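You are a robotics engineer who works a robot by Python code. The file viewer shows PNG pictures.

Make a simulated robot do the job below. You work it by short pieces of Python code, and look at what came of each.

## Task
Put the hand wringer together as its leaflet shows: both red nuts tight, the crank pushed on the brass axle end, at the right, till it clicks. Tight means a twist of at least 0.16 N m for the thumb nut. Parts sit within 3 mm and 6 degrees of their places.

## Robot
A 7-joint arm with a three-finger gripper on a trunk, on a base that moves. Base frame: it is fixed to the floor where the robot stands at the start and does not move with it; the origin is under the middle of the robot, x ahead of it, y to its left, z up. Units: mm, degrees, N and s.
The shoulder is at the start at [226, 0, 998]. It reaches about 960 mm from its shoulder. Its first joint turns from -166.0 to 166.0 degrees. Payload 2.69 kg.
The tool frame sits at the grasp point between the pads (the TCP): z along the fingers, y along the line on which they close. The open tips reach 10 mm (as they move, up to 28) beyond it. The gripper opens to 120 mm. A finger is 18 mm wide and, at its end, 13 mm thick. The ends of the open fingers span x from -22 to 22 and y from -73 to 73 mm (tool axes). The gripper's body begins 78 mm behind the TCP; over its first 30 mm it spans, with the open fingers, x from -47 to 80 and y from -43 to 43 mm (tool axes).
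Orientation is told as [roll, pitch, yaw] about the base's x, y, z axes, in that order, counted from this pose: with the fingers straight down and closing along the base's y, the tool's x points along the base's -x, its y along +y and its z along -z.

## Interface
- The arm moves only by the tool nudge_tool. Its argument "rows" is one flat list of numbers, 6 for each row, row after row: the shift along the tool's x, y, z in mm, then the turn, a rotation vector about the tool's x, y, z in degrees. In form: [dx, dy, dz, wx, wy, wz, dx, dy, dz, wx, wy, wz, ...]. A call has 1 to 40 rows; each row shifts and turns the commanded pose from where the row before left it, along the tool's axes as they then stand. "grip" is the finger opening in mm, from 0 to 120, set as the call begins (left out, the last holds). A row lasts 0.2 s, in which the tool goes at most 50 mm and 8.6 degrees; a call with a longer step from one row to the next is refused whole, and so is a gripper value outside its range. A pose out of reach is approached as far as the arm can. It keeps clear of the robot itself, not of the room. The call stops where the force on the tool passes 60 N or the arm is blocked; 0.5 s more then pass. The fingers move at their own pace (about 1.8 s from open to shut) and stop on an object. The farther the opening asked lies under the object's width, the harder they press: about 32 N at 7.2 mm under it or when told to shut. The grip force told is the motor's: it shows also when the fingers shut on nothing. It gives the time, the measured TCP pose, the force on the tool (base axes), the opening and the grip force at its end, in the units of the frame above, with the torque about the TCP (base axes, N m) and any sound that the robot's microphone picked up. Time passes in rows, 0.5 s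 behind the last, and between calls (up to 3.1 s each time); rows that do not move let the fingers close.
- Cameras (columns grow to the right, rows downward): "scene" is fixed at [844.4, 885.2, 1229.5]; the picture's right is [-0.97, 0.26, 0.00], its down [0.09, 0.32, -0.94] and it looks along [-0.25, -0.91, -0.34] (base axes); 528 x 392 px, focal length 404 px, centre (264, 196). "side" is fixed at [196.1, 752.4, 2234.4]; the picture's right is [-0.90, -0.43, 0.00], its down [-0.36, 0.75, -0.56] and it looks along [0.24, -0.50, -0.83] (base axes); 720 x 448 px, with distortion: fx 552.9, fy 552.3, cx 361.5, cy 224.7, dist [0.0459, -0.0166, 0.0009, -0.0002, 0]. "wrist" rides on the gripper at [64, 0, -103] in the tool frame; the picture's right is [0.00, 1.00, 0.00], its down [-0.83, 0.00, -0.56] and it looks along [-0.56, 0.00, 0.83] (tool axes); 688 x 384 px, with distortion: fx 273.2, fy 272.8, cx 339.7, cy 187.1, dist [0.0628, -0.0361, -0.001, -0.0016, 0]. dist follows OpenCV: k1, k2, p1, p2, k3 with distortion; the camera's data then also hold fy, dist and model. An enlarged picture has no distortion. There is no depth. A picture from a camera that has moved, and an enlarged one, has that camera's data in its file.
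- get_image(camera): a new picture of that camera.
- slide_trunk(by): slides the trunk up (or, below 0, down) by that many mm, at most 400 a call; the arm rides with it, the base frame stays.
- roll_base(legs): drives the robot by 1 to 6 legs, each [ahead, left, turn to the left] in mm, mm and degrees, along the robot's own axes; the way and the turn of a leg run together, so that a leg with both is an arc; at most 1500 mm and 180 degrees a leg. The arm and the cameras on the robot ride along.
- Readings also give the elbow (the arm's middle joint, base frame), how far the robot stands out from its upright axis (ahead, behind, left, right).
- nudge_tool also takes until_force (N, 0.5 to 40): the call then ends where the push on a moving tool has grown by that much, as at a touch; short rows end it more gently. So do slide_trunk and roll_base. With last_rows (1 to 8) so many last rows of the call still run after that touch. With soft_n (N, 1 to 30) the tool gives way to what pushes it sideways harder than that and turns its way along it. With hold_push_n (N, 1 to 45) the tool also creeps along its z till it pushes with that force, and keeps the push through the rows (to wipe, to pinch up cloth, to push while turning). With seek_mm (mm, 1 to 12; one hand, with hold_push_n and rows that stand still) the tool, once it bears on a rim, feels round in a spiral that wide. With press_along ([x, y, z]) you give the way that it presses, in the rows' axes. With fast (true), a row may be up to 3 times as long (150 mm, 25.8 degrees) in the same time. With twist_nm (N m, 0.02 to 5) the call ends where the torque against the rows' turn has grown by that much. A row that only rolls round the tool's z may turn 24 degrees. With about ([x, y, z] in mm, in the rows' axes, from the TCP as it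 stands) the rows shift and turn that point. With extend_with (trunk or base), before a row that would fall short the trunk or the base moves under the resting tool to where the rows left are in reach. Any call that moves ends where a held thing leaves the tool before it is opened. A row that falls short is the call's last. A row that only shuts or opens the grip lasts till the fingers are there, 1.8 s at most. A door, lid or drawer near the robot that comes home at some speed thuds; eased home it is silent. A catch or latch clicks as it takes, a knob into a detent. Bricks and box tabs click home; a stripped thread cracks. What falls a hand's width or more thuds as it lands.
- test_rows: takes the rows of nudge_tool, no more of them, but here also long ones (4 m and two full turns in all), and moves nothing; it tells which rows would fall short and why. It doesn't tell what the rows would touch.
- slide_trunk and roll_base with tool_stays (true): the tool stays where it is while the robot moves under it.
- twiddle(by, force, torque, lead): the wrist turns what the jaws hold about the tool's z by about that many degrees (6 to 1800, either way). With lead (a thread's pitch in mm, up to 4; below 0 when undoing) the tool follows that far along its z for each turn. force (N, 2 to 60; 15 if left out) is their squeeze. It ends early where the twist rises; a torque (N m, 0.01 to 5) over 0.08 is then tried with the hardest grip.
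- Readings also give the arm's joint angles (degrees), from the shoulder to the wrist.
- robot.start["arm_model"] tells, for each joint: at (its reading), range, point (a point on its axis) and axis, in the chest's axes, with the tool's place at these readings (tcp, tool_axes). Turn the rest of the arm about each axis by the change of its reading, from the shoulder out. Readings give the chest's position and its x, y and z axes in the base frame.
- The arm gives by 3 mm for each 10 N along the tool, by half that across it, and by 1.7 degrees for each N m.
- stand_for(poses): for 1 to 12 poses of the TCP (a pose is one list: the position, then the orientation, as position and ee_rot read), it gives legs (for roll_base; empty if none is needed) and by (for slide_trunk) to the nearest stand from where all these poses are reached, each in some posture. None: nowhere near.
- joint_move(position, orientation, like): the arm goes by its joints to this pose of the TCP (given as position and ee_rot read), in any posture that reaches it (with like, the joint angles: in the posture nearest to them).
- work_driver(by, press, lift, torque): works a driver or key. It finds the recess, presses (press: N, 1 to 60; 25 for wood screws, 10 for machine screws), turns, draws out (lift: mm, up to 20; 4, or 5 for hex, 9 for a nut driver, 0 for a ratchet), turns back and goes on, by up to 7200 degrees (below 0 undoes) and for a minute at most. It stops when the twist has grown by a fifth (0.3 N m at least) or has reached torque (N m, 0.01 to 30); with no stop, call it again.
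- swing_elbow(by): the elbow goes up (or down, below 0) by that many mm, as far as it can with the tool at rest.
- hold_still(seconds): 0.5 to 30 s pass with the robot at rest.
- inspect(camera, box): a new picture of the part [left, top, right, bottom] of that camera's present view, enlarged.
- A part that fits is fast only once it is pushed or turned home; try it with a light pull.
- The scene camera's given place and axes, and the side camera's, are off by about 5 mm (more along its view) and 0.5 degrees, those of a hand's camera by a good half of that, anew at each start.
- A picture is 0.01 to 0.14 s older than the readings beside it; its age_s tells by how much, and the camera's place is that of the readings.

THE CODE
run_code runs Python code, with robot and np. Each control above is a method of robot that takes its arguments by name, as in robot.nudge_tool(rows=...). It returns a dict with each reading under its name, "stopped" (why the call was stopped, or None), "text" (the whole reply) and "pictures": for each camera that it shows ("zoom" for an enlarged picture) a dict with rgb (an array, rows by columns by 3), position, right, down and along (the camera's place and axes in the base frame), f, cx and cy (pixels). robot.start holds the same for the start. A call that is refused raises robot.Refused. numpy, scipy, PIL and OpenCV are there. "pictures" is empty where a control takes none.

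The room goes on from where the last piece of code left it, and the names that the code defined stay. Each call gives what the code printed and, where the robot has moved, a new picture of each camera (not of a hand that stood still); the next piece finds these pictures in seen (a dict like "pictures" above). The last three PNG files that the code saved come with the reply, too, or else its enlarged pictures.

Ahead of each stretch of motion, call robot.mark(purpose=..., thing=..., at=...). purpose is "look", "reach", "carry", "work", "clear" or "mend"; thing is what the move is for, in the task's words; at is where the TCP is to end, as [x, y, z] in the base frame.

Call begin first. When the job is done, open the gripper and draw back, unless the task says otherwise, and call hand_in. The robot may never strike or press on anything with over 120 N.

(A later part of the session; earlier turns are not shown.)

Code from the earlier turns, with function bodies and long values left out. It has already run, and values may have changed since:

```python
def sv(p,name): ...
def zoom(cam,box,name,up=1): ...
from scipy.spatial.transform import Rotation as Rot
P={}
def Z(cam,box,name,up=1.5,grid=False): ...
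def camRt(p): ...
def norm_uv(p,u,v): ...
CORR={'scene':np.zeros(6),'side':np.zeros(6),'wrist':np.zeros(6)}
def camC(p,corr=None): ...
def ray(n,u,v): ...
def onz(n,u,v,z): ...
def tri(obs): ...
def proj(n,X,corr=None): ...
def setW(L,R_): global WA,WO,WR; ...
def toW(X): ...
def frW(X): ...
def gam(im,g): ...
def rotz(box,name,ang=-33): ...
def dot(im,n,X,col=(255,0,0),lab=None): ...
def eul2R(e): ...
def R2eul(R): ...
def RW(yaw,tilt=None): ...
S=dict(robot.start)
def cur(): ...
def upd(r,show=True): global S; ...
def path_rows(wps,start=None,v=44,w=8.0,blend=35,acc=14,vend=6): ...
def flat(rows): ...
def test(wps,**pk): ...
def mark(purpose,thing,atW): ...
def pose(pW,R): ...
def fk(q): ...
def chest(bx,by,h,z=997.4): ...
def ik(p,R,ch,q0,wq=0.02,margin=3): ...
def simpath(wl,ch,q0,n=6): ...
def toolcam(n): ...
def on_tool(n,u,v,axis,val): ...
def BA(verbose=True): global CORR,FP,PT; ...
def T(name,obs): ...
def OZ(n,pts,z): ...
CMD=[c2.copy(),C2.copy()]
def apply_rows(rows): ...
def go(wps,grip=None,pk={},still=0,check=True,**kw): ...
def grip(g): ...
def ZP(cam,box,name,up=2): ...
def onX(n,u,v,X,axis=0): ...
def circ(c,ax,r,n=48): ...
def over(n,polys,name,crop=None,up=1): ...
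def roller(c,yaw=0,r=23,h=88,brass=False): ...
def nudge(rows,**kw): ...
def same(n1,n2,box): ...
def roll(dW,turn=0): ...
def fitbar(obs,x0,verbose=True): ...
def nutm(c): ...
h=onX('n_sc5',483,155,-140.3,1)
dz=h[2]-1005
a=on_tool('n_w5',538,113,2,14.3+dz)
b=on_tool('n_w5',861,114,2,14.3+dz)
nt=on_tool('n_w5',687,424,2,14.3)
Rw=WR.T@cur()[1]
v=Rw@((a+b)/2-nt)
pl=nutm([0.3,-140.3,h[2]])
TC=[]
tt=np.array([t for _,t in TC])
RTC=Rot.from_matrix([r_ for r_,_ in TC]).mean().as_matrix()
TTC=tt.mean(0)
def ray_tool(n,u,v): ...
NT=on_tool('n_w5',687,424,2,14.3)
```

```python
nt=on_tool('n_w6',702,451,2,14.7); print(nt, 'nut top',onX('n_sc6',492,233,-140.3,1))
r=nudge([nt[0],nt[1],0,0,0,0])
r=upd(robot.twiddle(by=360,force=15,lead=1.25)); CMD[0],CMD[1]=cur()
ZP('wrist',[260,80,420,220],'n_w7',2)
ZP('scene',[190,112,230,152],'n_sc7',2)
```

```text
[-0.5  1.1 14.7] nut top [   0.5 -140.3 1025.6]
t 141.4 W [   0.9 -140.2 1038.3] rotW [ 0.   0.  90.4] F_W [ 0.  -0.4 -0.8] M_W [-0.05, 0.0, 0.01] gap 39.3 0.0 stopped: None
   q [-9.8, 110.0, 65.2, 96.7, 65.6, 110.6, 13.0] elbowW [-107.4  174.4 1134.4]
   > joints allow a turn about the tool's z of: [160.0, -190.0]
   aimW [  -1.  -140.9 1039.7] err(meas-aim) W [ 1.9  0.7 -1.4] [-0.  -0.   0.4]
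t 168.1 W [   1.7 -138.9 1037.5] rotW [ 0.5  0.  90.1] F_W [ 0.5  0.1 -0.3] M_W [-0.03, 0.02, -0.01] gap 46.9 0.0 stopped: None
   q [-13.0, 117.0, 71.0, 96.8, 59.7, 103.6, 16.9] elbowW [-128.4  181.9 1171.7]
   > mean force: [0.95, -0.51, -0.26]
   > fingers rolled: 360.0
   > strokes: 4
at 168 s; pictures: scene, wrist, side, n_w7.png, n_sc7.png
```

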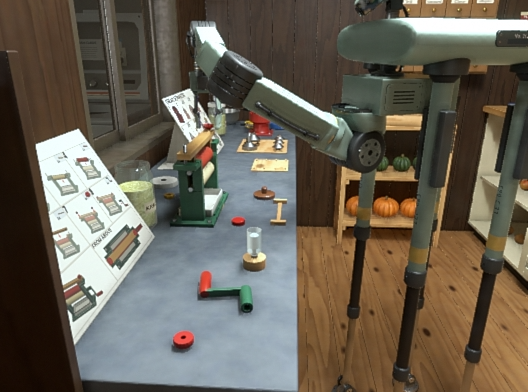

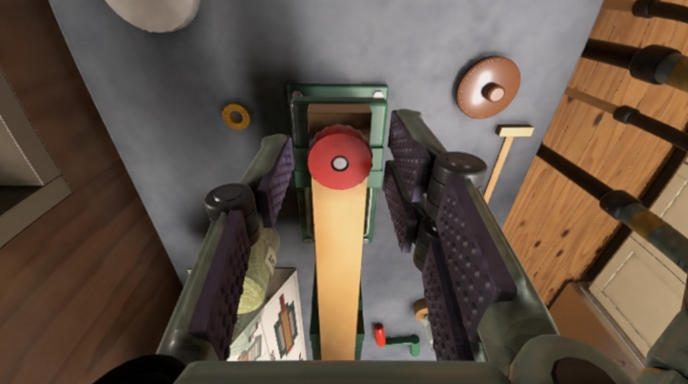

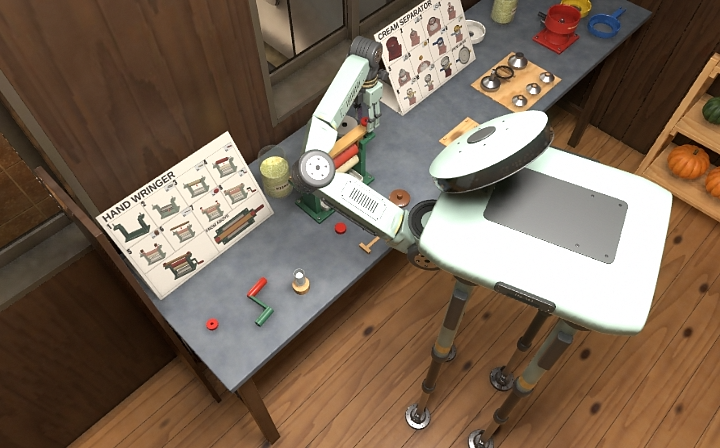

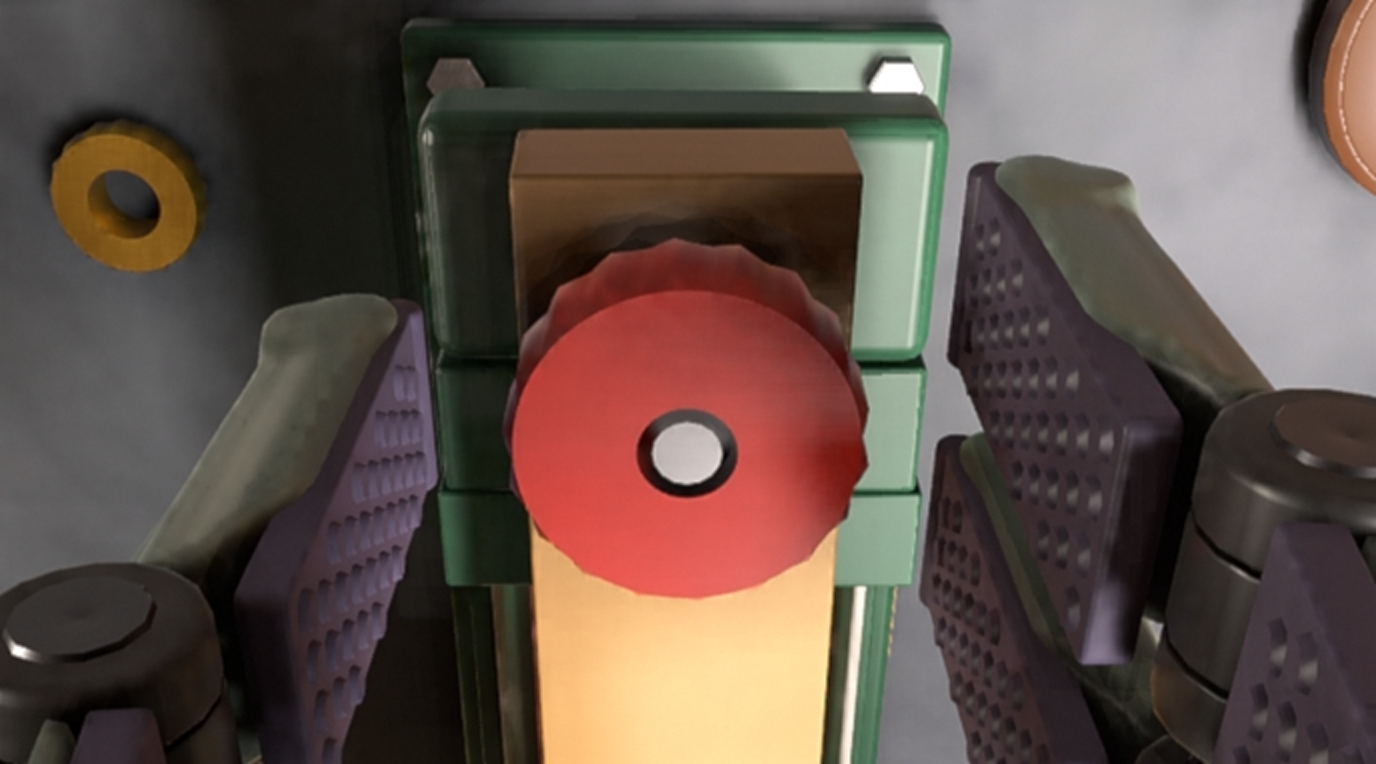

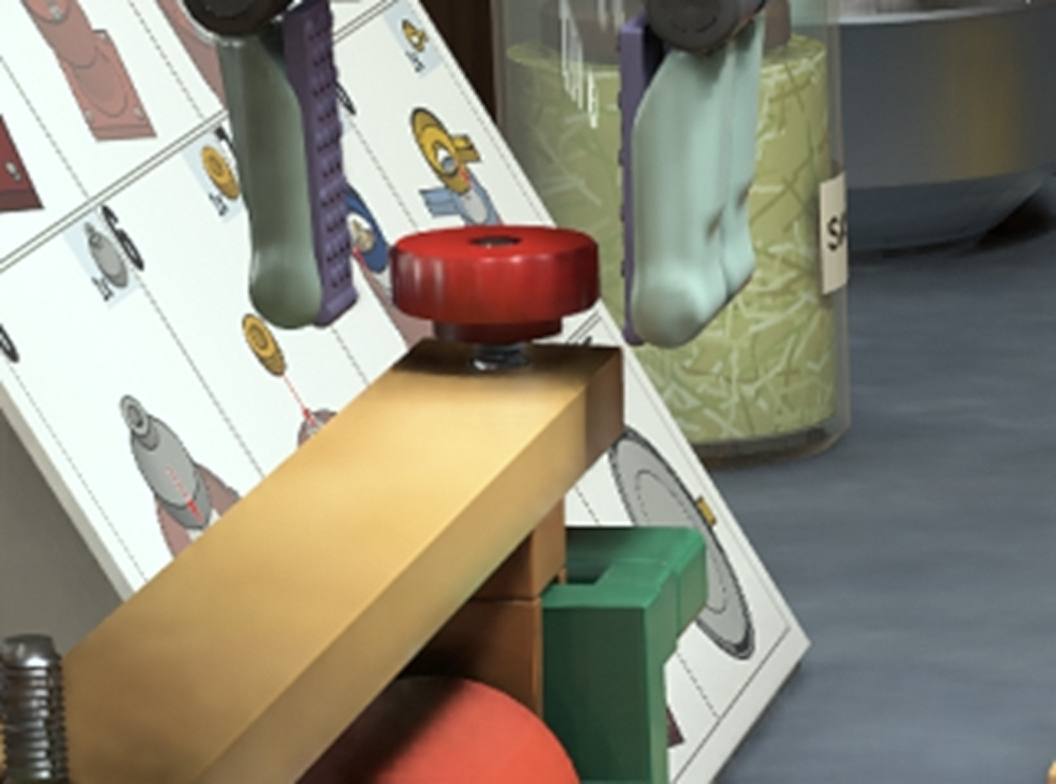

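```python
print('nut top',onX('n_sc7',493,241.5,-140.3,1),'tool',on_tool('n_w7',687,452,2,14))
def rollrows(deg,dz=0):
    n=1
    while True:
        st=np.array([min(23.9,10+10*i,7+10*(n-1-i)) for i in range(n)],float)
        if st.sum()>=abs(deg): break
        n+=1
    st*=deg/st.sum(); return np.array([[0,0,dz*s/deg,0,0,s] for s in st])
def stroke(back,fwd,tw=0.13,g=26.5):
    if back:
        if S['finger_gap']<36: r=quiet(np.zeros((1,6)),grip=39)
        r=quiet(rollrows(-back),grip=39)
    r=quiet(np.zeros((1,6)),grip=g)
    r=quiet(rollrows(fwd,1.25*fwd/360),twist_nm=tw); return r
def quiet(rows,**kw):
    rows=flat(rows); r=upd(robot.nudge_tool(rows=rows,**kw),show=False)
    if r['stopped']: CMD[0],CMD[1]=cur()
    else: apply_rows(rows)
    print('t',r['t'],toW(r['position']),'j7',r['joint angles'][6],'F',np.array(r['force'])@WR,'Mz',r['wrist_torque'][2],'gap',r['finger_gap'],r['finger_force'],'elb',toW(r['elbow']),r['stopped'] or '',[l for l in r['text'].split('\n') if 'heard' in l])
    return r
r=stroke(160,288)
ZP('scene',[190,112,230,152],'n_sc8',2)
```

```text
nut top [   0.4 -140.3 1024.3] tool [-0.2 -0.3 14. ]
t 170.4 [   1.7 -140.5 1037.3] j7 -142.9 F [ 1.2  0.4 -0.9] Mz -0.03 gap 38.8 0.1 elb [-128.8  182.1 1172.1]  []
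t 171.1 [  -0.4 -140.4 1037.2] j7 -142.8 F [-3.9  0.6  0.1] Mz 0.02 gap 30.7 15.1 elb [-128.3  181.4 1173.1]  []
t 174.3 [   0.5 -141.  1036.6] j7 141.9 F [-1.7 -2.9 -0.6] Mz 0.01 gap 30.7 13.5 elb [-108.7  175.6 1138.1]  []
at 174 s; pictures: scene, wrist, side, n_sc8.png
```

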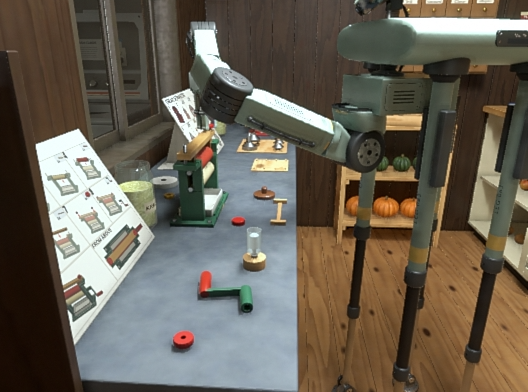

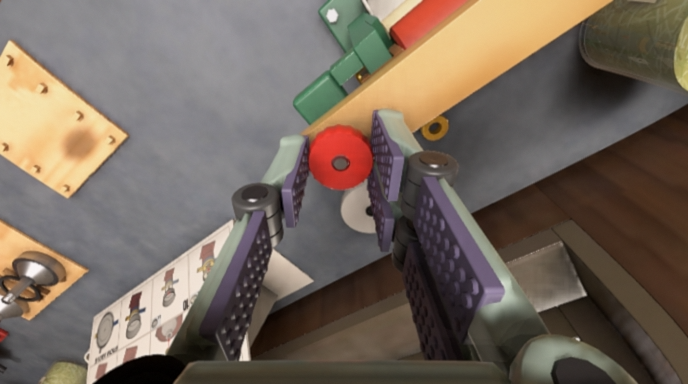

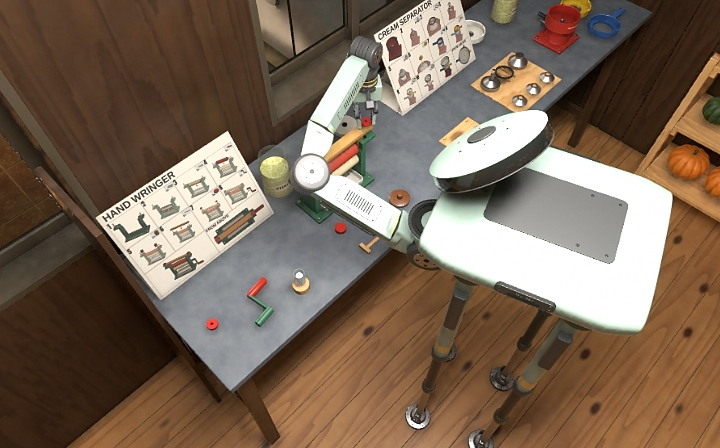

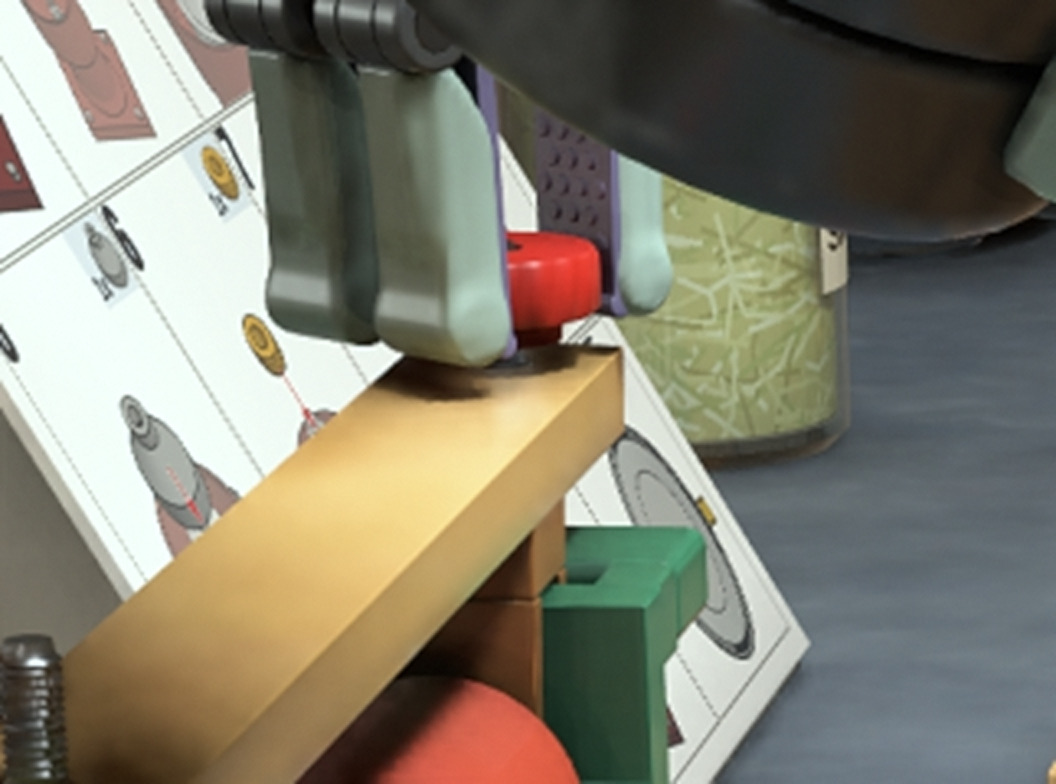

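```python
for i in range(3):
    r=stroke(288,288)
    if r['stopped']: break
ZP('scene',[190,112,230,152],'n_sc8',2)
ZP('side',[345,100,390,145],'n_sd8',1.5)
```

```text
t 175.1 [   1.6 -139.9 1036.1] j7 141.7 F [ 0.1  0.3 -0.4] Mz 0.03 gap 39.0 0.6 elb [-109.4  177.  1136.8]  []
t 178.3 [   1.8 -139.  1037.7] j7 -142.1 F [-0.1  0.6 -0.2] Mz -0.01 gap 38.7 0.1 elb [-134.7  183.7 1177.8]  []
t 179.0 [   1.5 -138.8 1037.7] j7 -142.2 F [ 0.1  0.3 -0.4] Mz 0.0 gap 30.8 15.9 elb [-134.2  182.2 1179.8]  []
t 182.2 [   0.3 -140.2 1035.9] j7 142.3 F [-2.5  0.3  0.4] Mz 0.03 gap 30.8 14.4 elb [-110.5  179.8 1138.3]  []
t 182.8 [   3.1 -139.  1035.4] j7 142.1 F [-0.1  1.   0.1] Mz -0.02 gap 39.1 0.1 elb [-110.5  179.8 1138.3]  []
t 186.1 [   2.1 -139.6 1035. ] j7 -141.8 F [-0.2 -0.2 -1.1] Mz 0.01 gap 39.1 0.1 elb [-135.6  184.5 1179.6]  []
t 186.8 [  -0.2 -140.9 1036.1] j7 -141.8 F [-2.1 -0.5  1.1] Mz 0.0 gap 30.8 15.3 elb [-135.6  184.5 1179.6]  []
t 190.0 [   1.2 -140.4 1036.3] j7 141.0 F [ 0.  -2.8  1.7] Mz 0.03 gap 30.8 14.2 elb [-101.4  176.3 1128.5]  []
t 191.0 [   1.2 -140.3 1036.3] j7 141.2 F [-0.3  0.8  0.5] Mz 0.02 gap 38.6 0.1 elb [-102.5  176.3 1124.3]  []
t 194.3 [   1.  -140.3 1033.2] j7 -142.2 F [-0.5 -0.3  0.1] Mz 0.02 gap 38.6 0.1 elb [-137.1  185.4 1178.6]  []
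t 195.3 [   0.7 -140.3 1033.3] j7 -142.3 F [ 0.3  0.3 -0.6] Mz 0.0 gap 31.0 15.5 elb [-137.1  185.4 1178.6]  []
t 197.9 [   1.4 -138.9 1031.8] j7 58.5 F [-1.   1.4  0.6] Mz -0.13 gap 31.0 16.0 elb [-109.1  181.4 1138.7] stopped in row 11: the torque grew by the amount asked; the commanded pose is now the measured one []
at 198 s; pictures: scene, wrist, side, n_sc8.png, n_sd8.png
```

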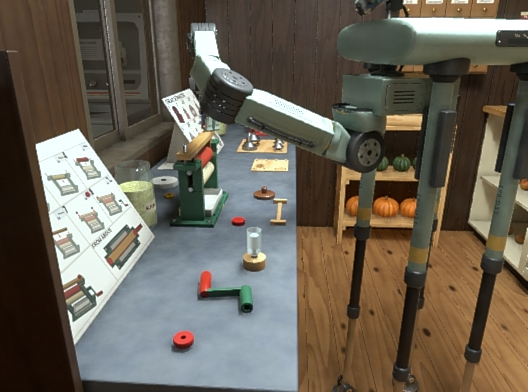

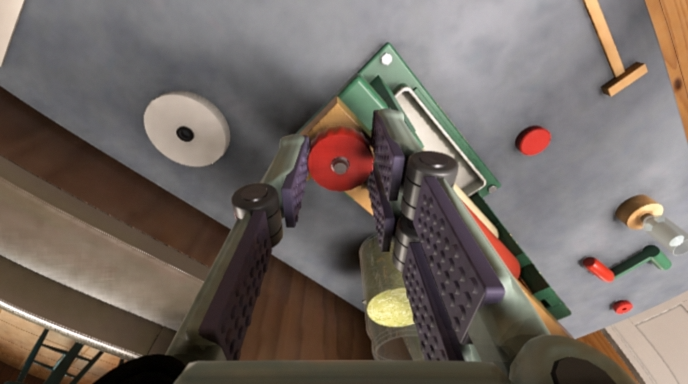

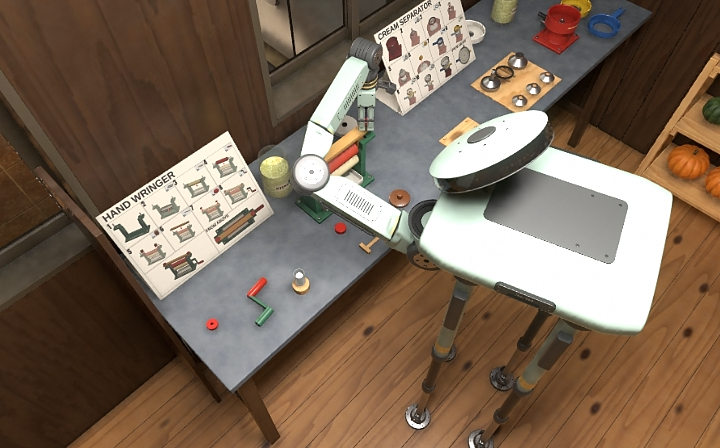

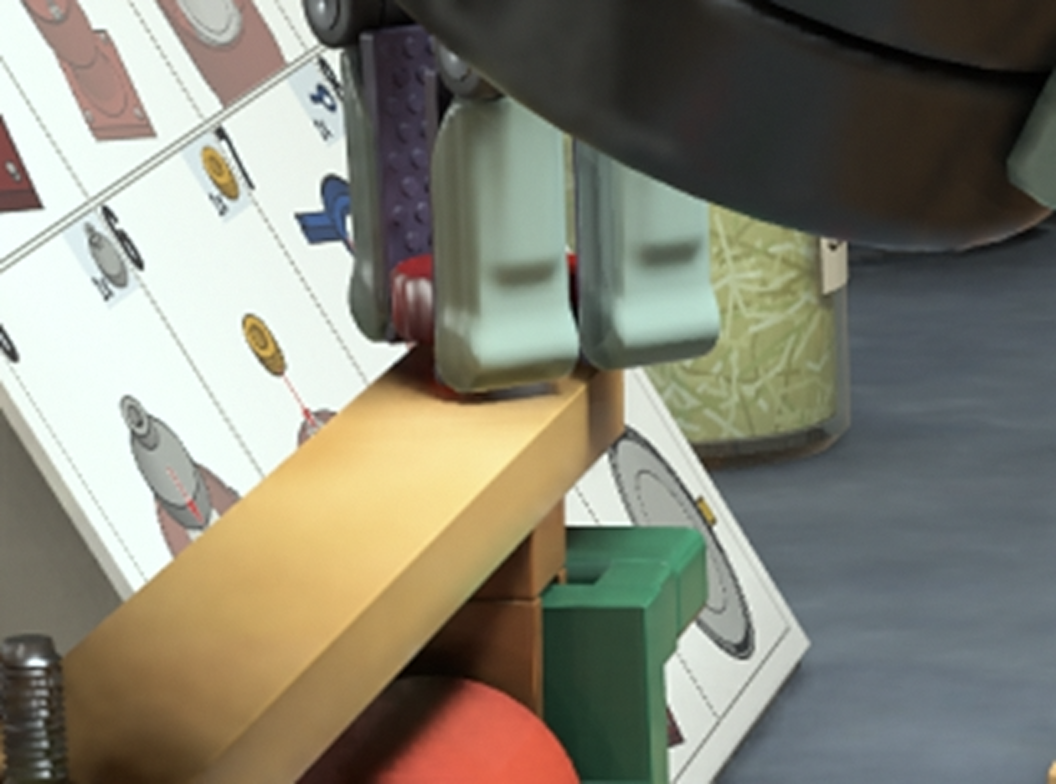

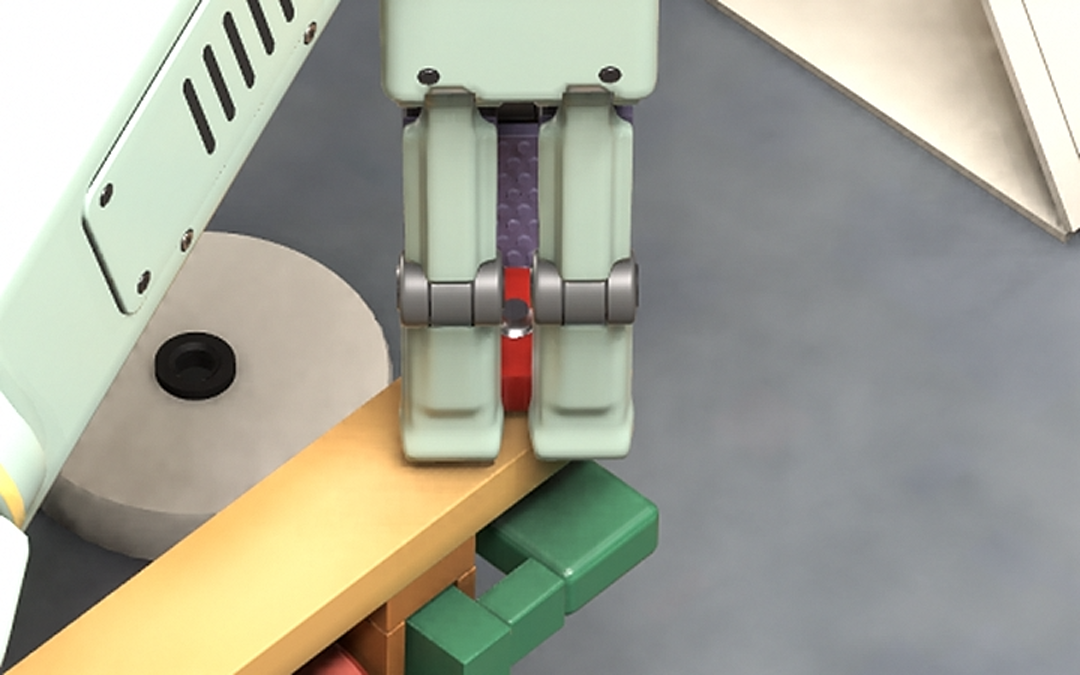

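```python
r=upd(robot.twiddle(by=120,force=30,torque=0.25,lead=1.25)); CMD[0],CMD[1]=cur()
print(r['text'])
ZP('scene',[160,110,230,180],'n_sc9',2)
ZP('side',[345,100,390,145],'n_sd9',1.5)
```

```text
t 208.5 W [   1.3 -139.1 1031.8] rotW [ 0.4  0.3 39.1] F_W [-1.  -0.6 -0.4] M_W [-0.01, -0.0, -0.01] gap 45.9 0.2 stopped: the twist at the wrist rose to the torque asked for
   q [-10.0, 109.8, 66.1, 97.2, 65.4, 109.8, 64.2] elbowW [-106.6  178.1 1133.9]
   > mean force: [0.02, 0.09, 0.08]
   > fingers rolled: 1.0
   > strokes: 2
   > stopped: the twist at the wrist rose to the torque asked for
t: 208.5
position: [686.7, -331.4, 1031.8]
ee_rot: [0.4, 0.3, 19.7]
force: [-1.1, -0.2, -0.4]
mean force: [0.02, 0.09, 0.08]
wrist_torque: [-0.01, 0.0, -0.01]
finger_gap: 45.9
finger_force: 0.2
joint angles: [-10.0, 109.8, 66.1, 97.2, 65.4, 109.8, 64.2]
elbow: [690.1, 3.7, 1133.9]
trunk travel left (down, up): [-575.0, 38.0]
robot x, y, heading: [131.8, -21.5, -0.2]
stands out: [640.0, 306.0, 306.0, 357.0]
chest position: [255.3, -22.2, 997.2]
chest axes: [[1.0, -0.0041, 0.0], [0.0041, 1.0, 0.0], [0.0, 0.0, 1.0]]
fingers rolled: 1.0
strokes: 2
stopped: the twist at the wrist rose to the torque asked for
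at 209 s; pictures: scene, wrist, side, n_sc9.png, n_sd9.png
```

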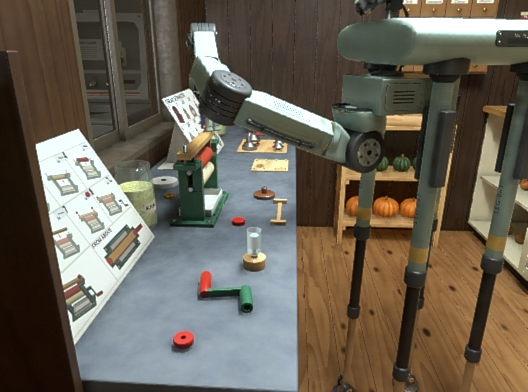

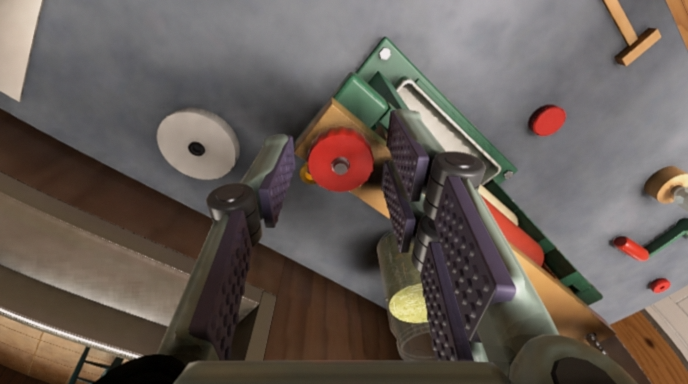

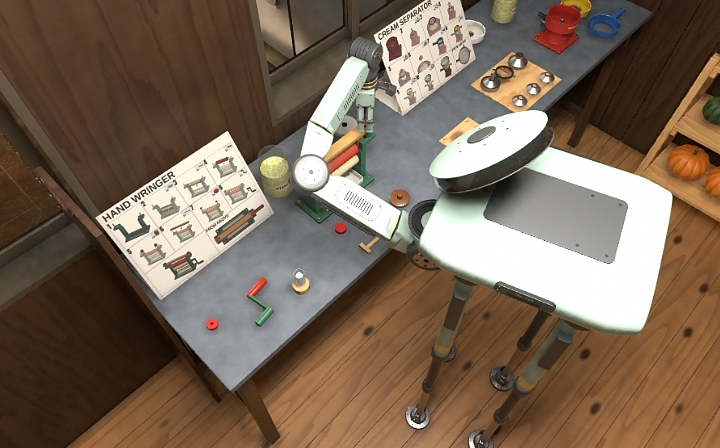

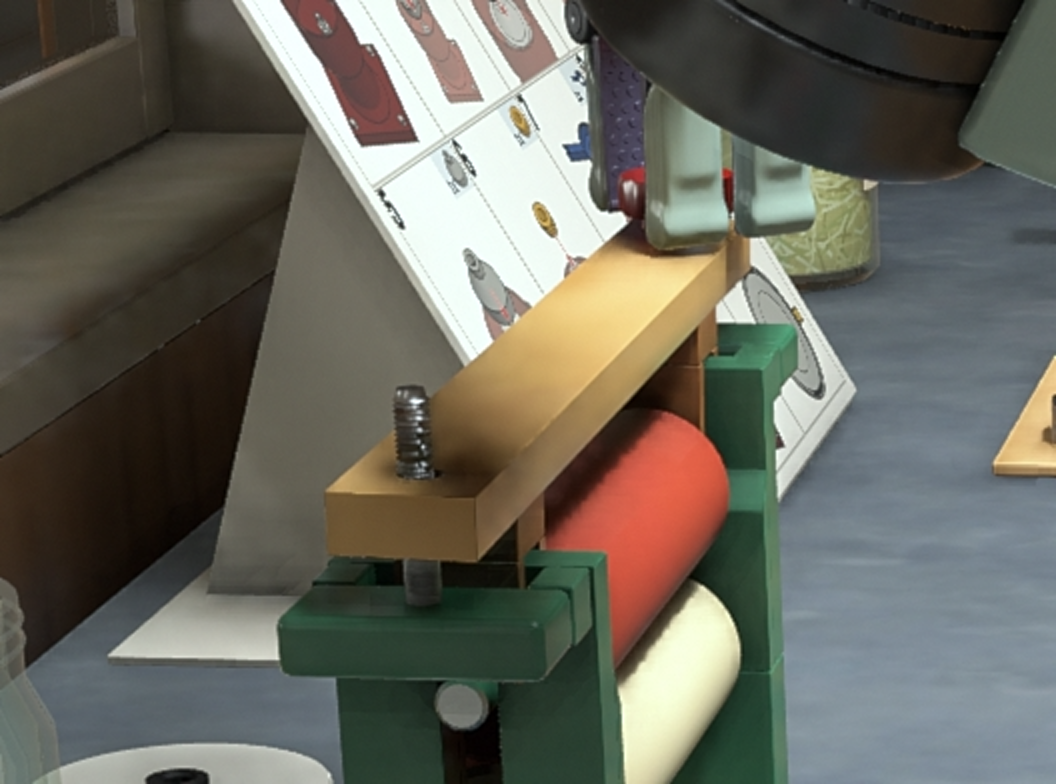

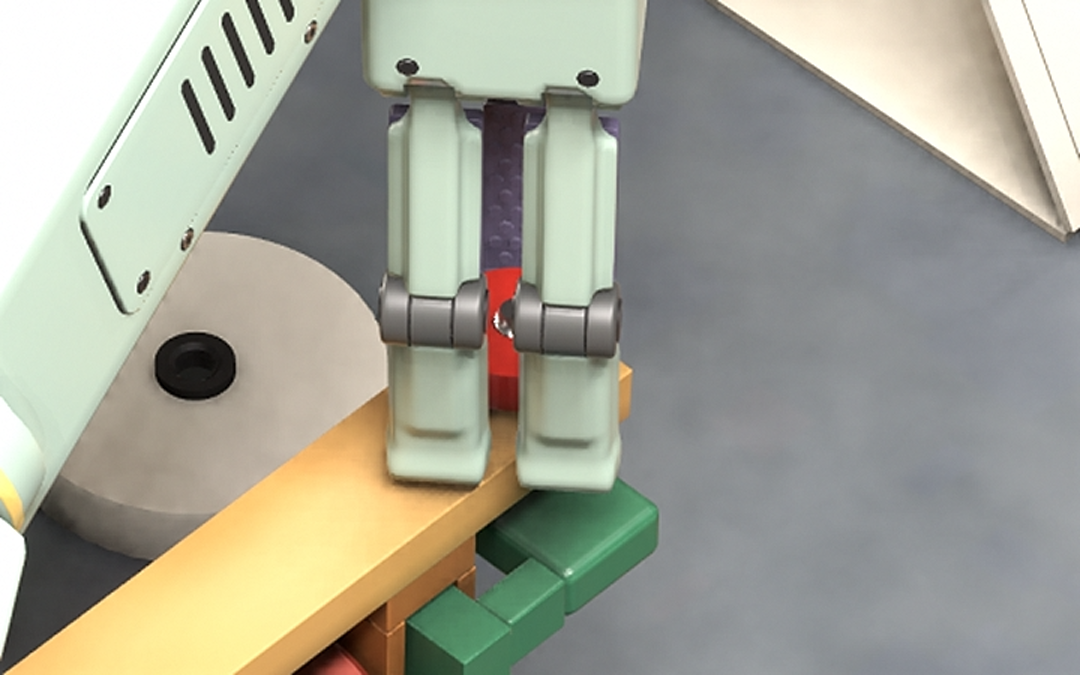

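```python
N2=toW(PT['nut2']); print(N2)
mark('clear','right red nut',[0,-140,1080])
p=toW(CMD[0])
mark('reach','left red nut',[N2[0],N2[1],831])
r=go([([p[0],p[1],1082],RW(39)),([-95,130,1070],RW(110)),([N2[0],N2[1]-10,950],RW(180)),([N2[0],N2[1],870],None)],pk=dict(v=42,blend=24,acc=9,vend=4))
ZP('wrist',[260,60,420,200],'n2_w1',2)
ZP('scene',[190,112,230,152],'n_sc10',2)
ZP('side',[345,100,390,145],'n_sd10',1.5)
```

```text
[-93.7 560.7 817. ]
t 214.3 W [-93.5 560.8 870.5] rotW [ -0.2   0.1 179.9] F_W [ 0.2 -0.3 -0.5] M_W [0.0, -0.01, -0.02] gap 45.9 0.0 stopped: None
   q [-76.5, 98.7, 84.8, 73.7, 83.0, 97.3, 21.3] elbowW [-412.4  400.6 1056.2]
   > joints allow a turn about the tool's z of: [150.0, -190.0]
   aimW [-93.7 560.7 870. ] err(meas-aim) W [0.2 0.2 0.5] [ 0.2 -0.1 -0.1]
at 214 s; pictures: scene, wrist, side, n2_w1.png, n_sc10.png, n_sd10.png
```

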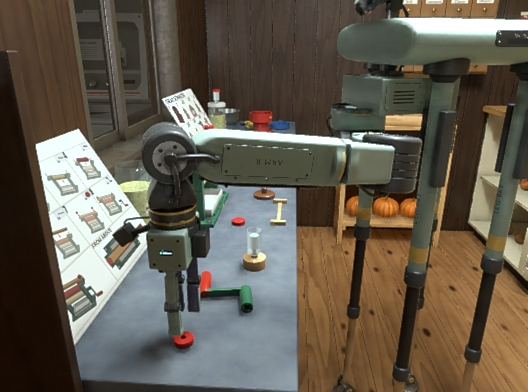

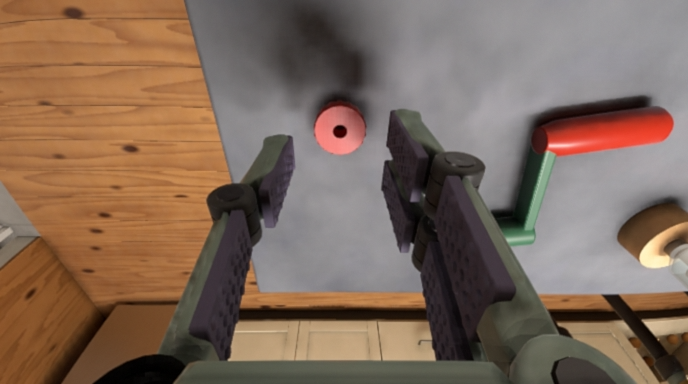

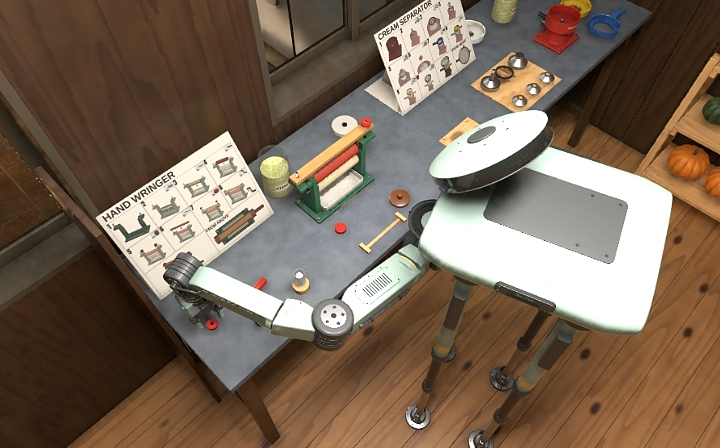

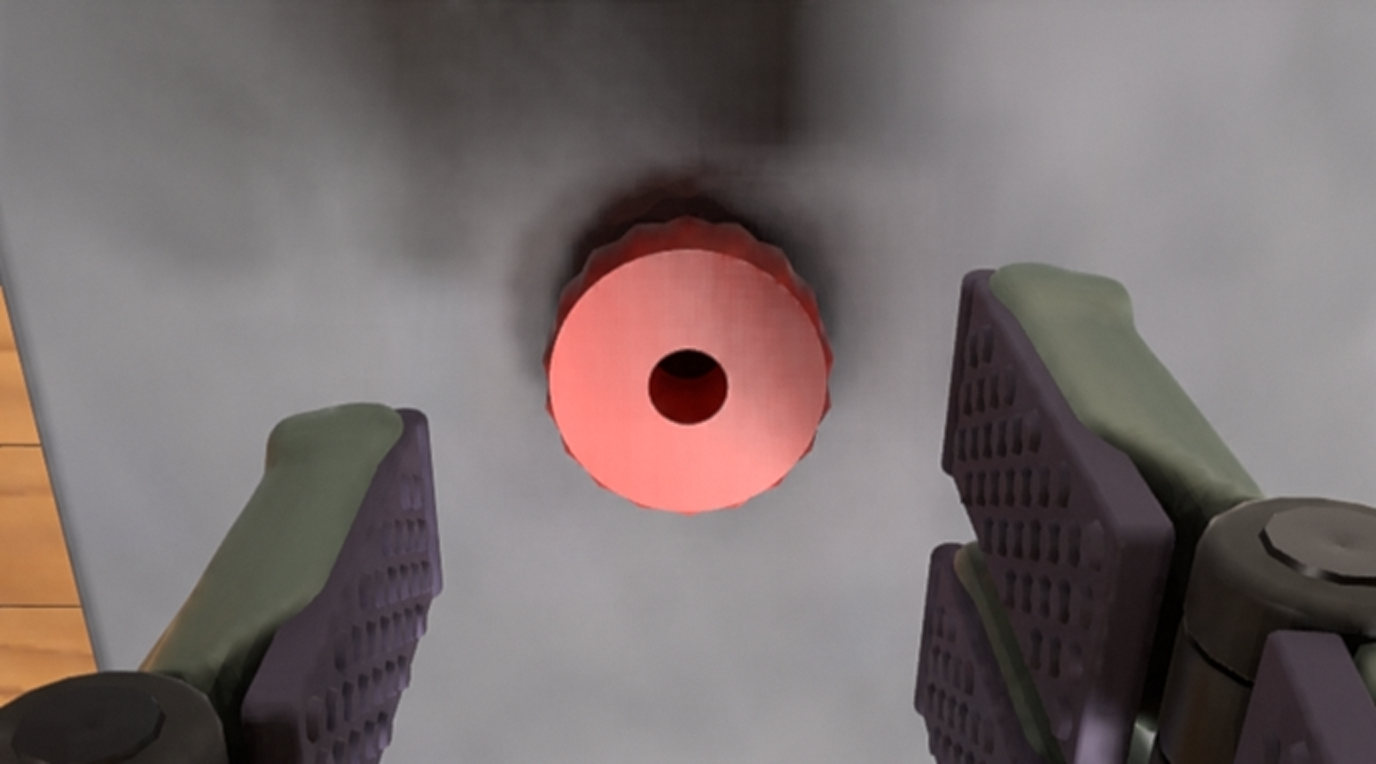

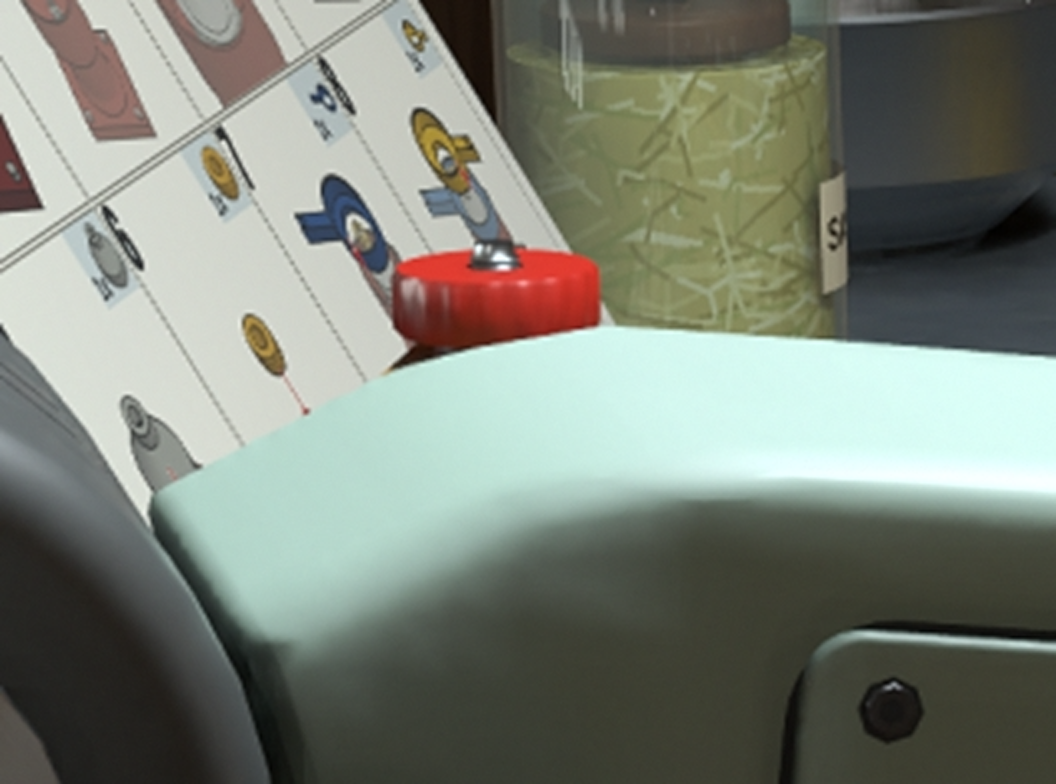

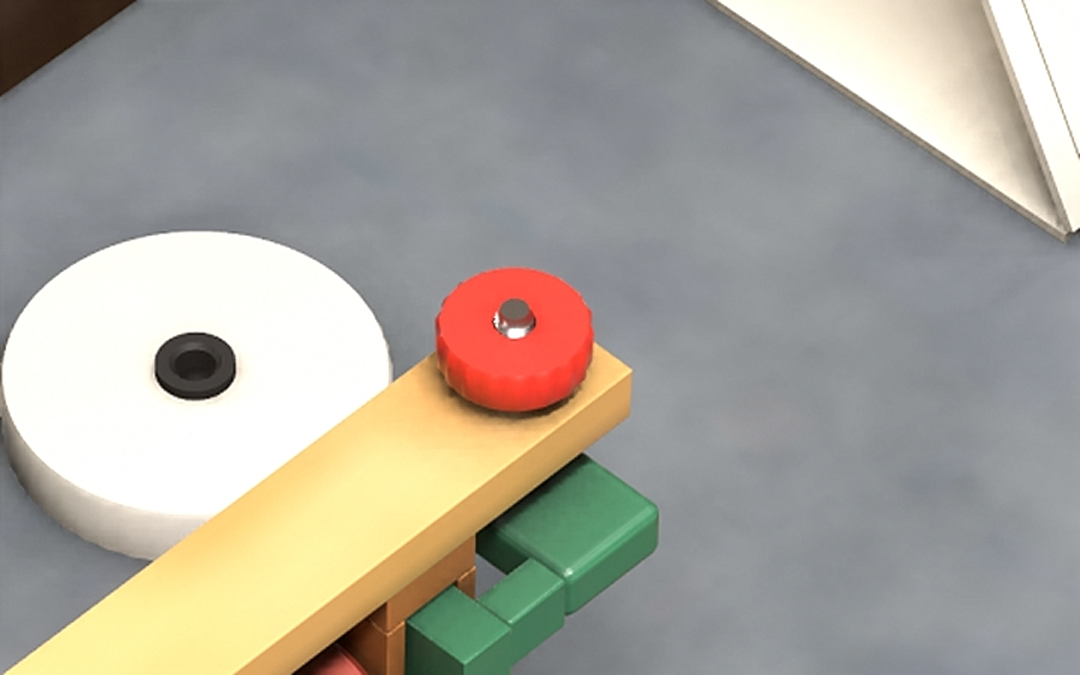

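```python
print('right nut top',onX('n_sc10',494,264,-140.3,1))
# height from the nut's apparent size (first nut: 31.2 mm over the ribs; smooth top 30.2)
for zt in (52,53.5,55): print(zt,on_tool('n2_w1',688,386,2,zt),(on_tool('n2_w1',828,380,2,zt)-on_tool('n2_w1',550,380,2,zt))[1])
print('ref',(on_tool('n_w7',863,445,2,14)-on_tool('n_w7',513,445,2,14))[1],(on_tool('n_w2',838,420,2,14.3)-on_tool('n_w2',490,420,2,14.3))[1])
nt=on_tool('n2_w1',688,386,2,53.5); tg=toW(CMD[0]+CMD[1]@nt); print(tg)
r=go([([tg[0],tg[1],850],None),([tg[0],tg[1],831],None)],pk=dict(v=14,acc=6,vend=3,blend=6))
ZP('wrist',[260,80,420,220],'n2_w2',2)
ZP('scene',[155,310,215,360],'n2_sc2',2)
```

```text
right nut top [   0.4 -140.3 1020.8]
52 [-0.  0. 52.] 29.492371622182347
53.5 [-0.6  0.1 53.5] 29.785021354533537
55 [-1.3  0.1 55. ] 30.07767108688473
ref 29.951886557869198 29.542792217780878
[-94.3 560.6 816.5]
t 215.7 W [-93.6 560.  831.5] rotW [ -0.2   0.1 179.9] F_W [ 0.5 -0.   0.1] M_W [-0.0, 0.03, 0.01] gap 45.9 0.1 stopped: None
   q [-77.2, 95.9, 86.9, 75.7, 85.0, 94.3, 20.6] elbowW [-419.1  402.3 1035.9]
   > joints allow a turn about the tool's z of: [150.0, -190.0]
   aimW [-94.3 560.6 831. ] err(meas-aim) W [ 0.8 -0.7  0.5] [ 0.2 -0.1 -0.1]
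at 216 s; pictures: scene, wrist, side, n2_w2.png, n2_sc2.png
```

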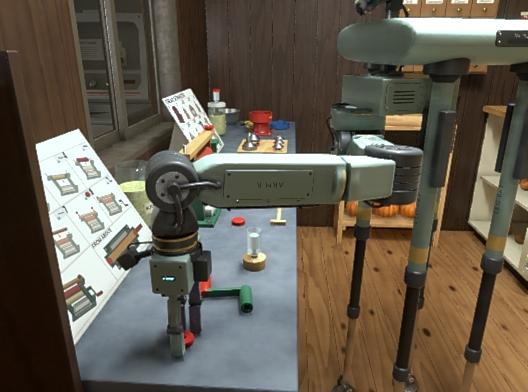

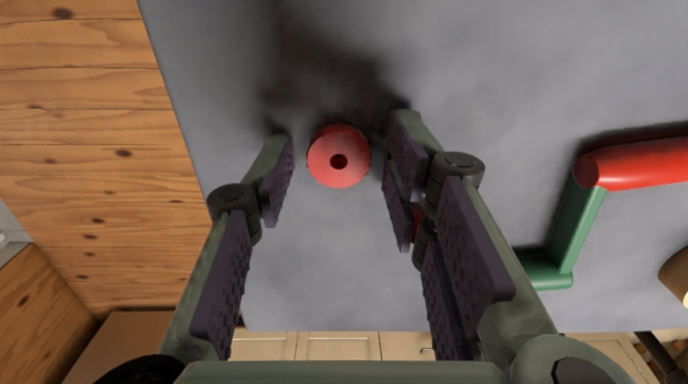

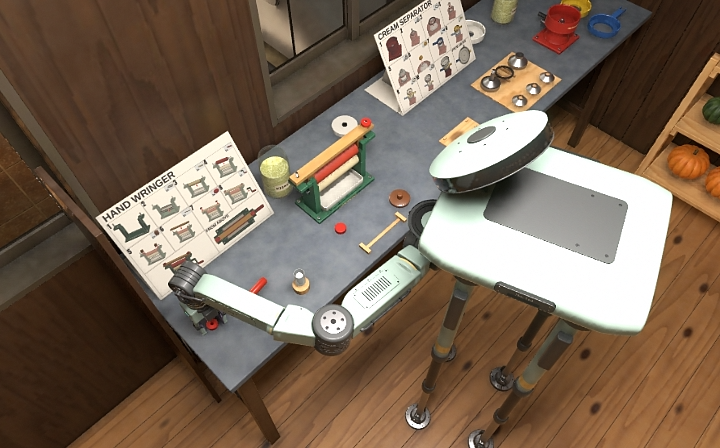

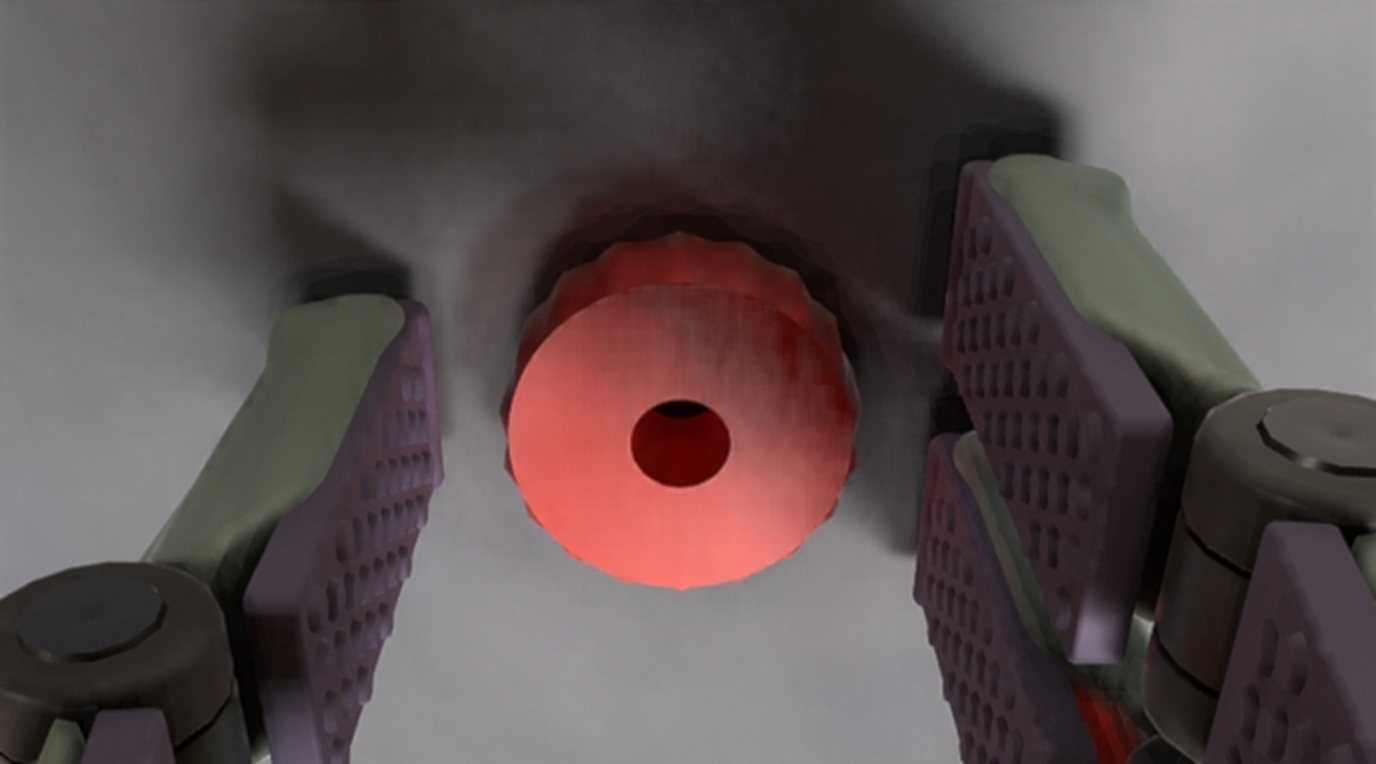

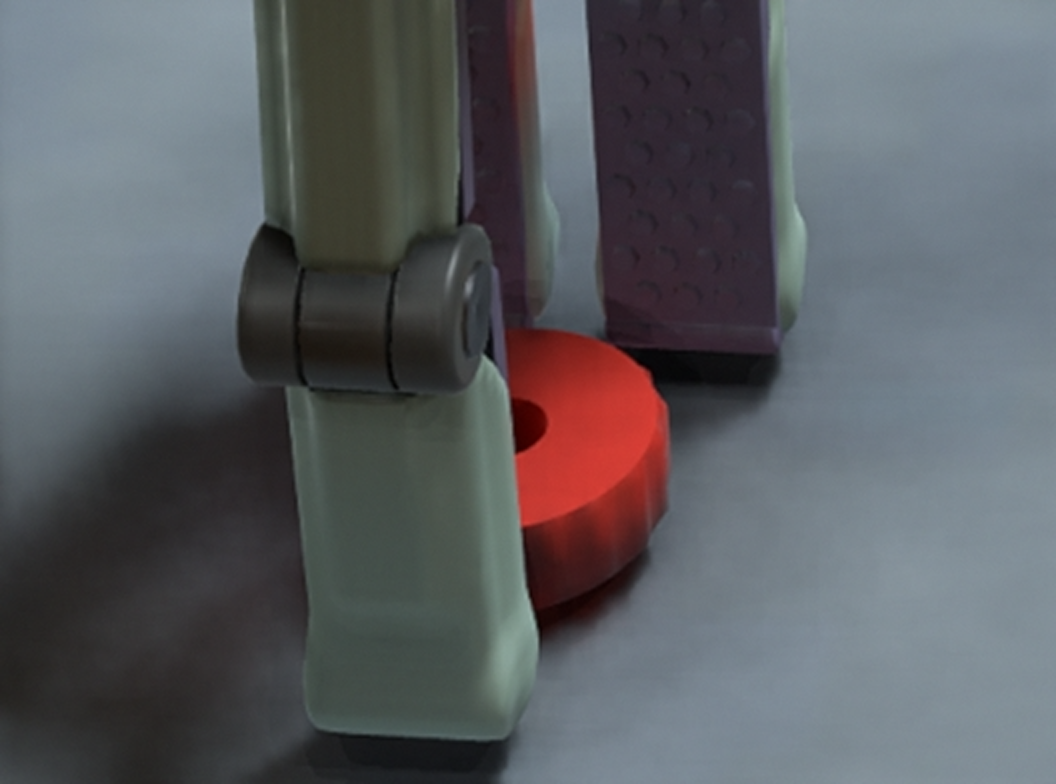

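```python
r=grip(20)
ZP('wrist',[260,80,420,220],'n2_w2',2)
mark('carry','left red nut',[0.2,140.1,1040])
r=go([([-94,559,858],None)],pk=dict(v=12,acc=5,vend=5))
ZP('wrist',[260,80,420,220],'n2_w3',2); s=same('n2_w2','n2_w3',(590,370,780,520)); print(s)
if abs(s[0])<=5 and not r['stopped'] and r['finger_gap']>25:
    r=go([([-70,400,1030],RW(225)),([0,175,1072],RW(270)),([0,140,1068],None),([0,140,1058],None)],pk=dict(v=34,blend=40,acc=7,vend=3))
    ZP('wrist',[260,80,420,220],'n2_w4',2)
    ZP('scene',[165,122,205,162],'n2_sc4',2)
    ZP('side',[275,145,320,190],'n2_sd4',1.5)
```

```text
t 216.6 W [-93.6 560.  831.3] rotW [ -0.2   0.1 179.9] F_W [-0.1 -0.3 -0.9] M_W [0.03, 0.03, -0.01] gap 31.1 31.8 stopped: None
   q [-77.2, 95.9, 87.0, 75.7, 85.0, 94.3, 20.6] elbowW [-419.1  402.3 1035.9]
   > mean force: [-0.35, 0.06, 0.02]
   > joints allow a turn about the tool's z of: [150.0, -190.0]
   aimW [-94.3 560.6 831. ] err(meas-aim) W [ 0.8 -0.7  0.3] [ 0.2 -0.1 -0.1]
t 217.7 W [-92.7 559.9 860.1] rotW [ -0.1   0.1 179.9] F_W [ 0.5 -0.2  0. ] M_W [-0.02, -0.01, 0.02] gap 31.1 31.9 stopped: None
   q [-76.9, 98.0, 85.5, 74.8, 83.5, 96.3, 20.8] elbowW [-416.   399.4 1053.3]
   > joints allow a turn about the tool's z of: [150.0, -190.0]
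   aimW [-94. 559. 858.] err(meas-aim) W [1.3 0.9 2.1] [ 0.1 -0.1 -0.1]
(np.int64(0), 0.7701920866966248)
t 222.2 W [   1.8  139.7 1058. ] rotW [ -0.2  -0.2 -89.8] F_W [ 0.3  0.7 -0.3] M_W [0.02, 0.01, -0.01] gap 30.5 32.0 stopped: None
   q [-52.7, 118.3, 66.7, 99.3, 56.9, 105.5, -128.2] elbowW [-285.   328.1 1178.6]
   > joints allow a turn about the tool's z of: [300.0, -40.0]
   aimW [  -0.  140. 1058.] err(meas-aim) W [ 1.9 -0.3 -0. ] [-0.2  0.2  0.2]
at 222 s; pictures: scene, wrist, side, n2_w4.png, n2_sc4.png, n2_sd4.png
```

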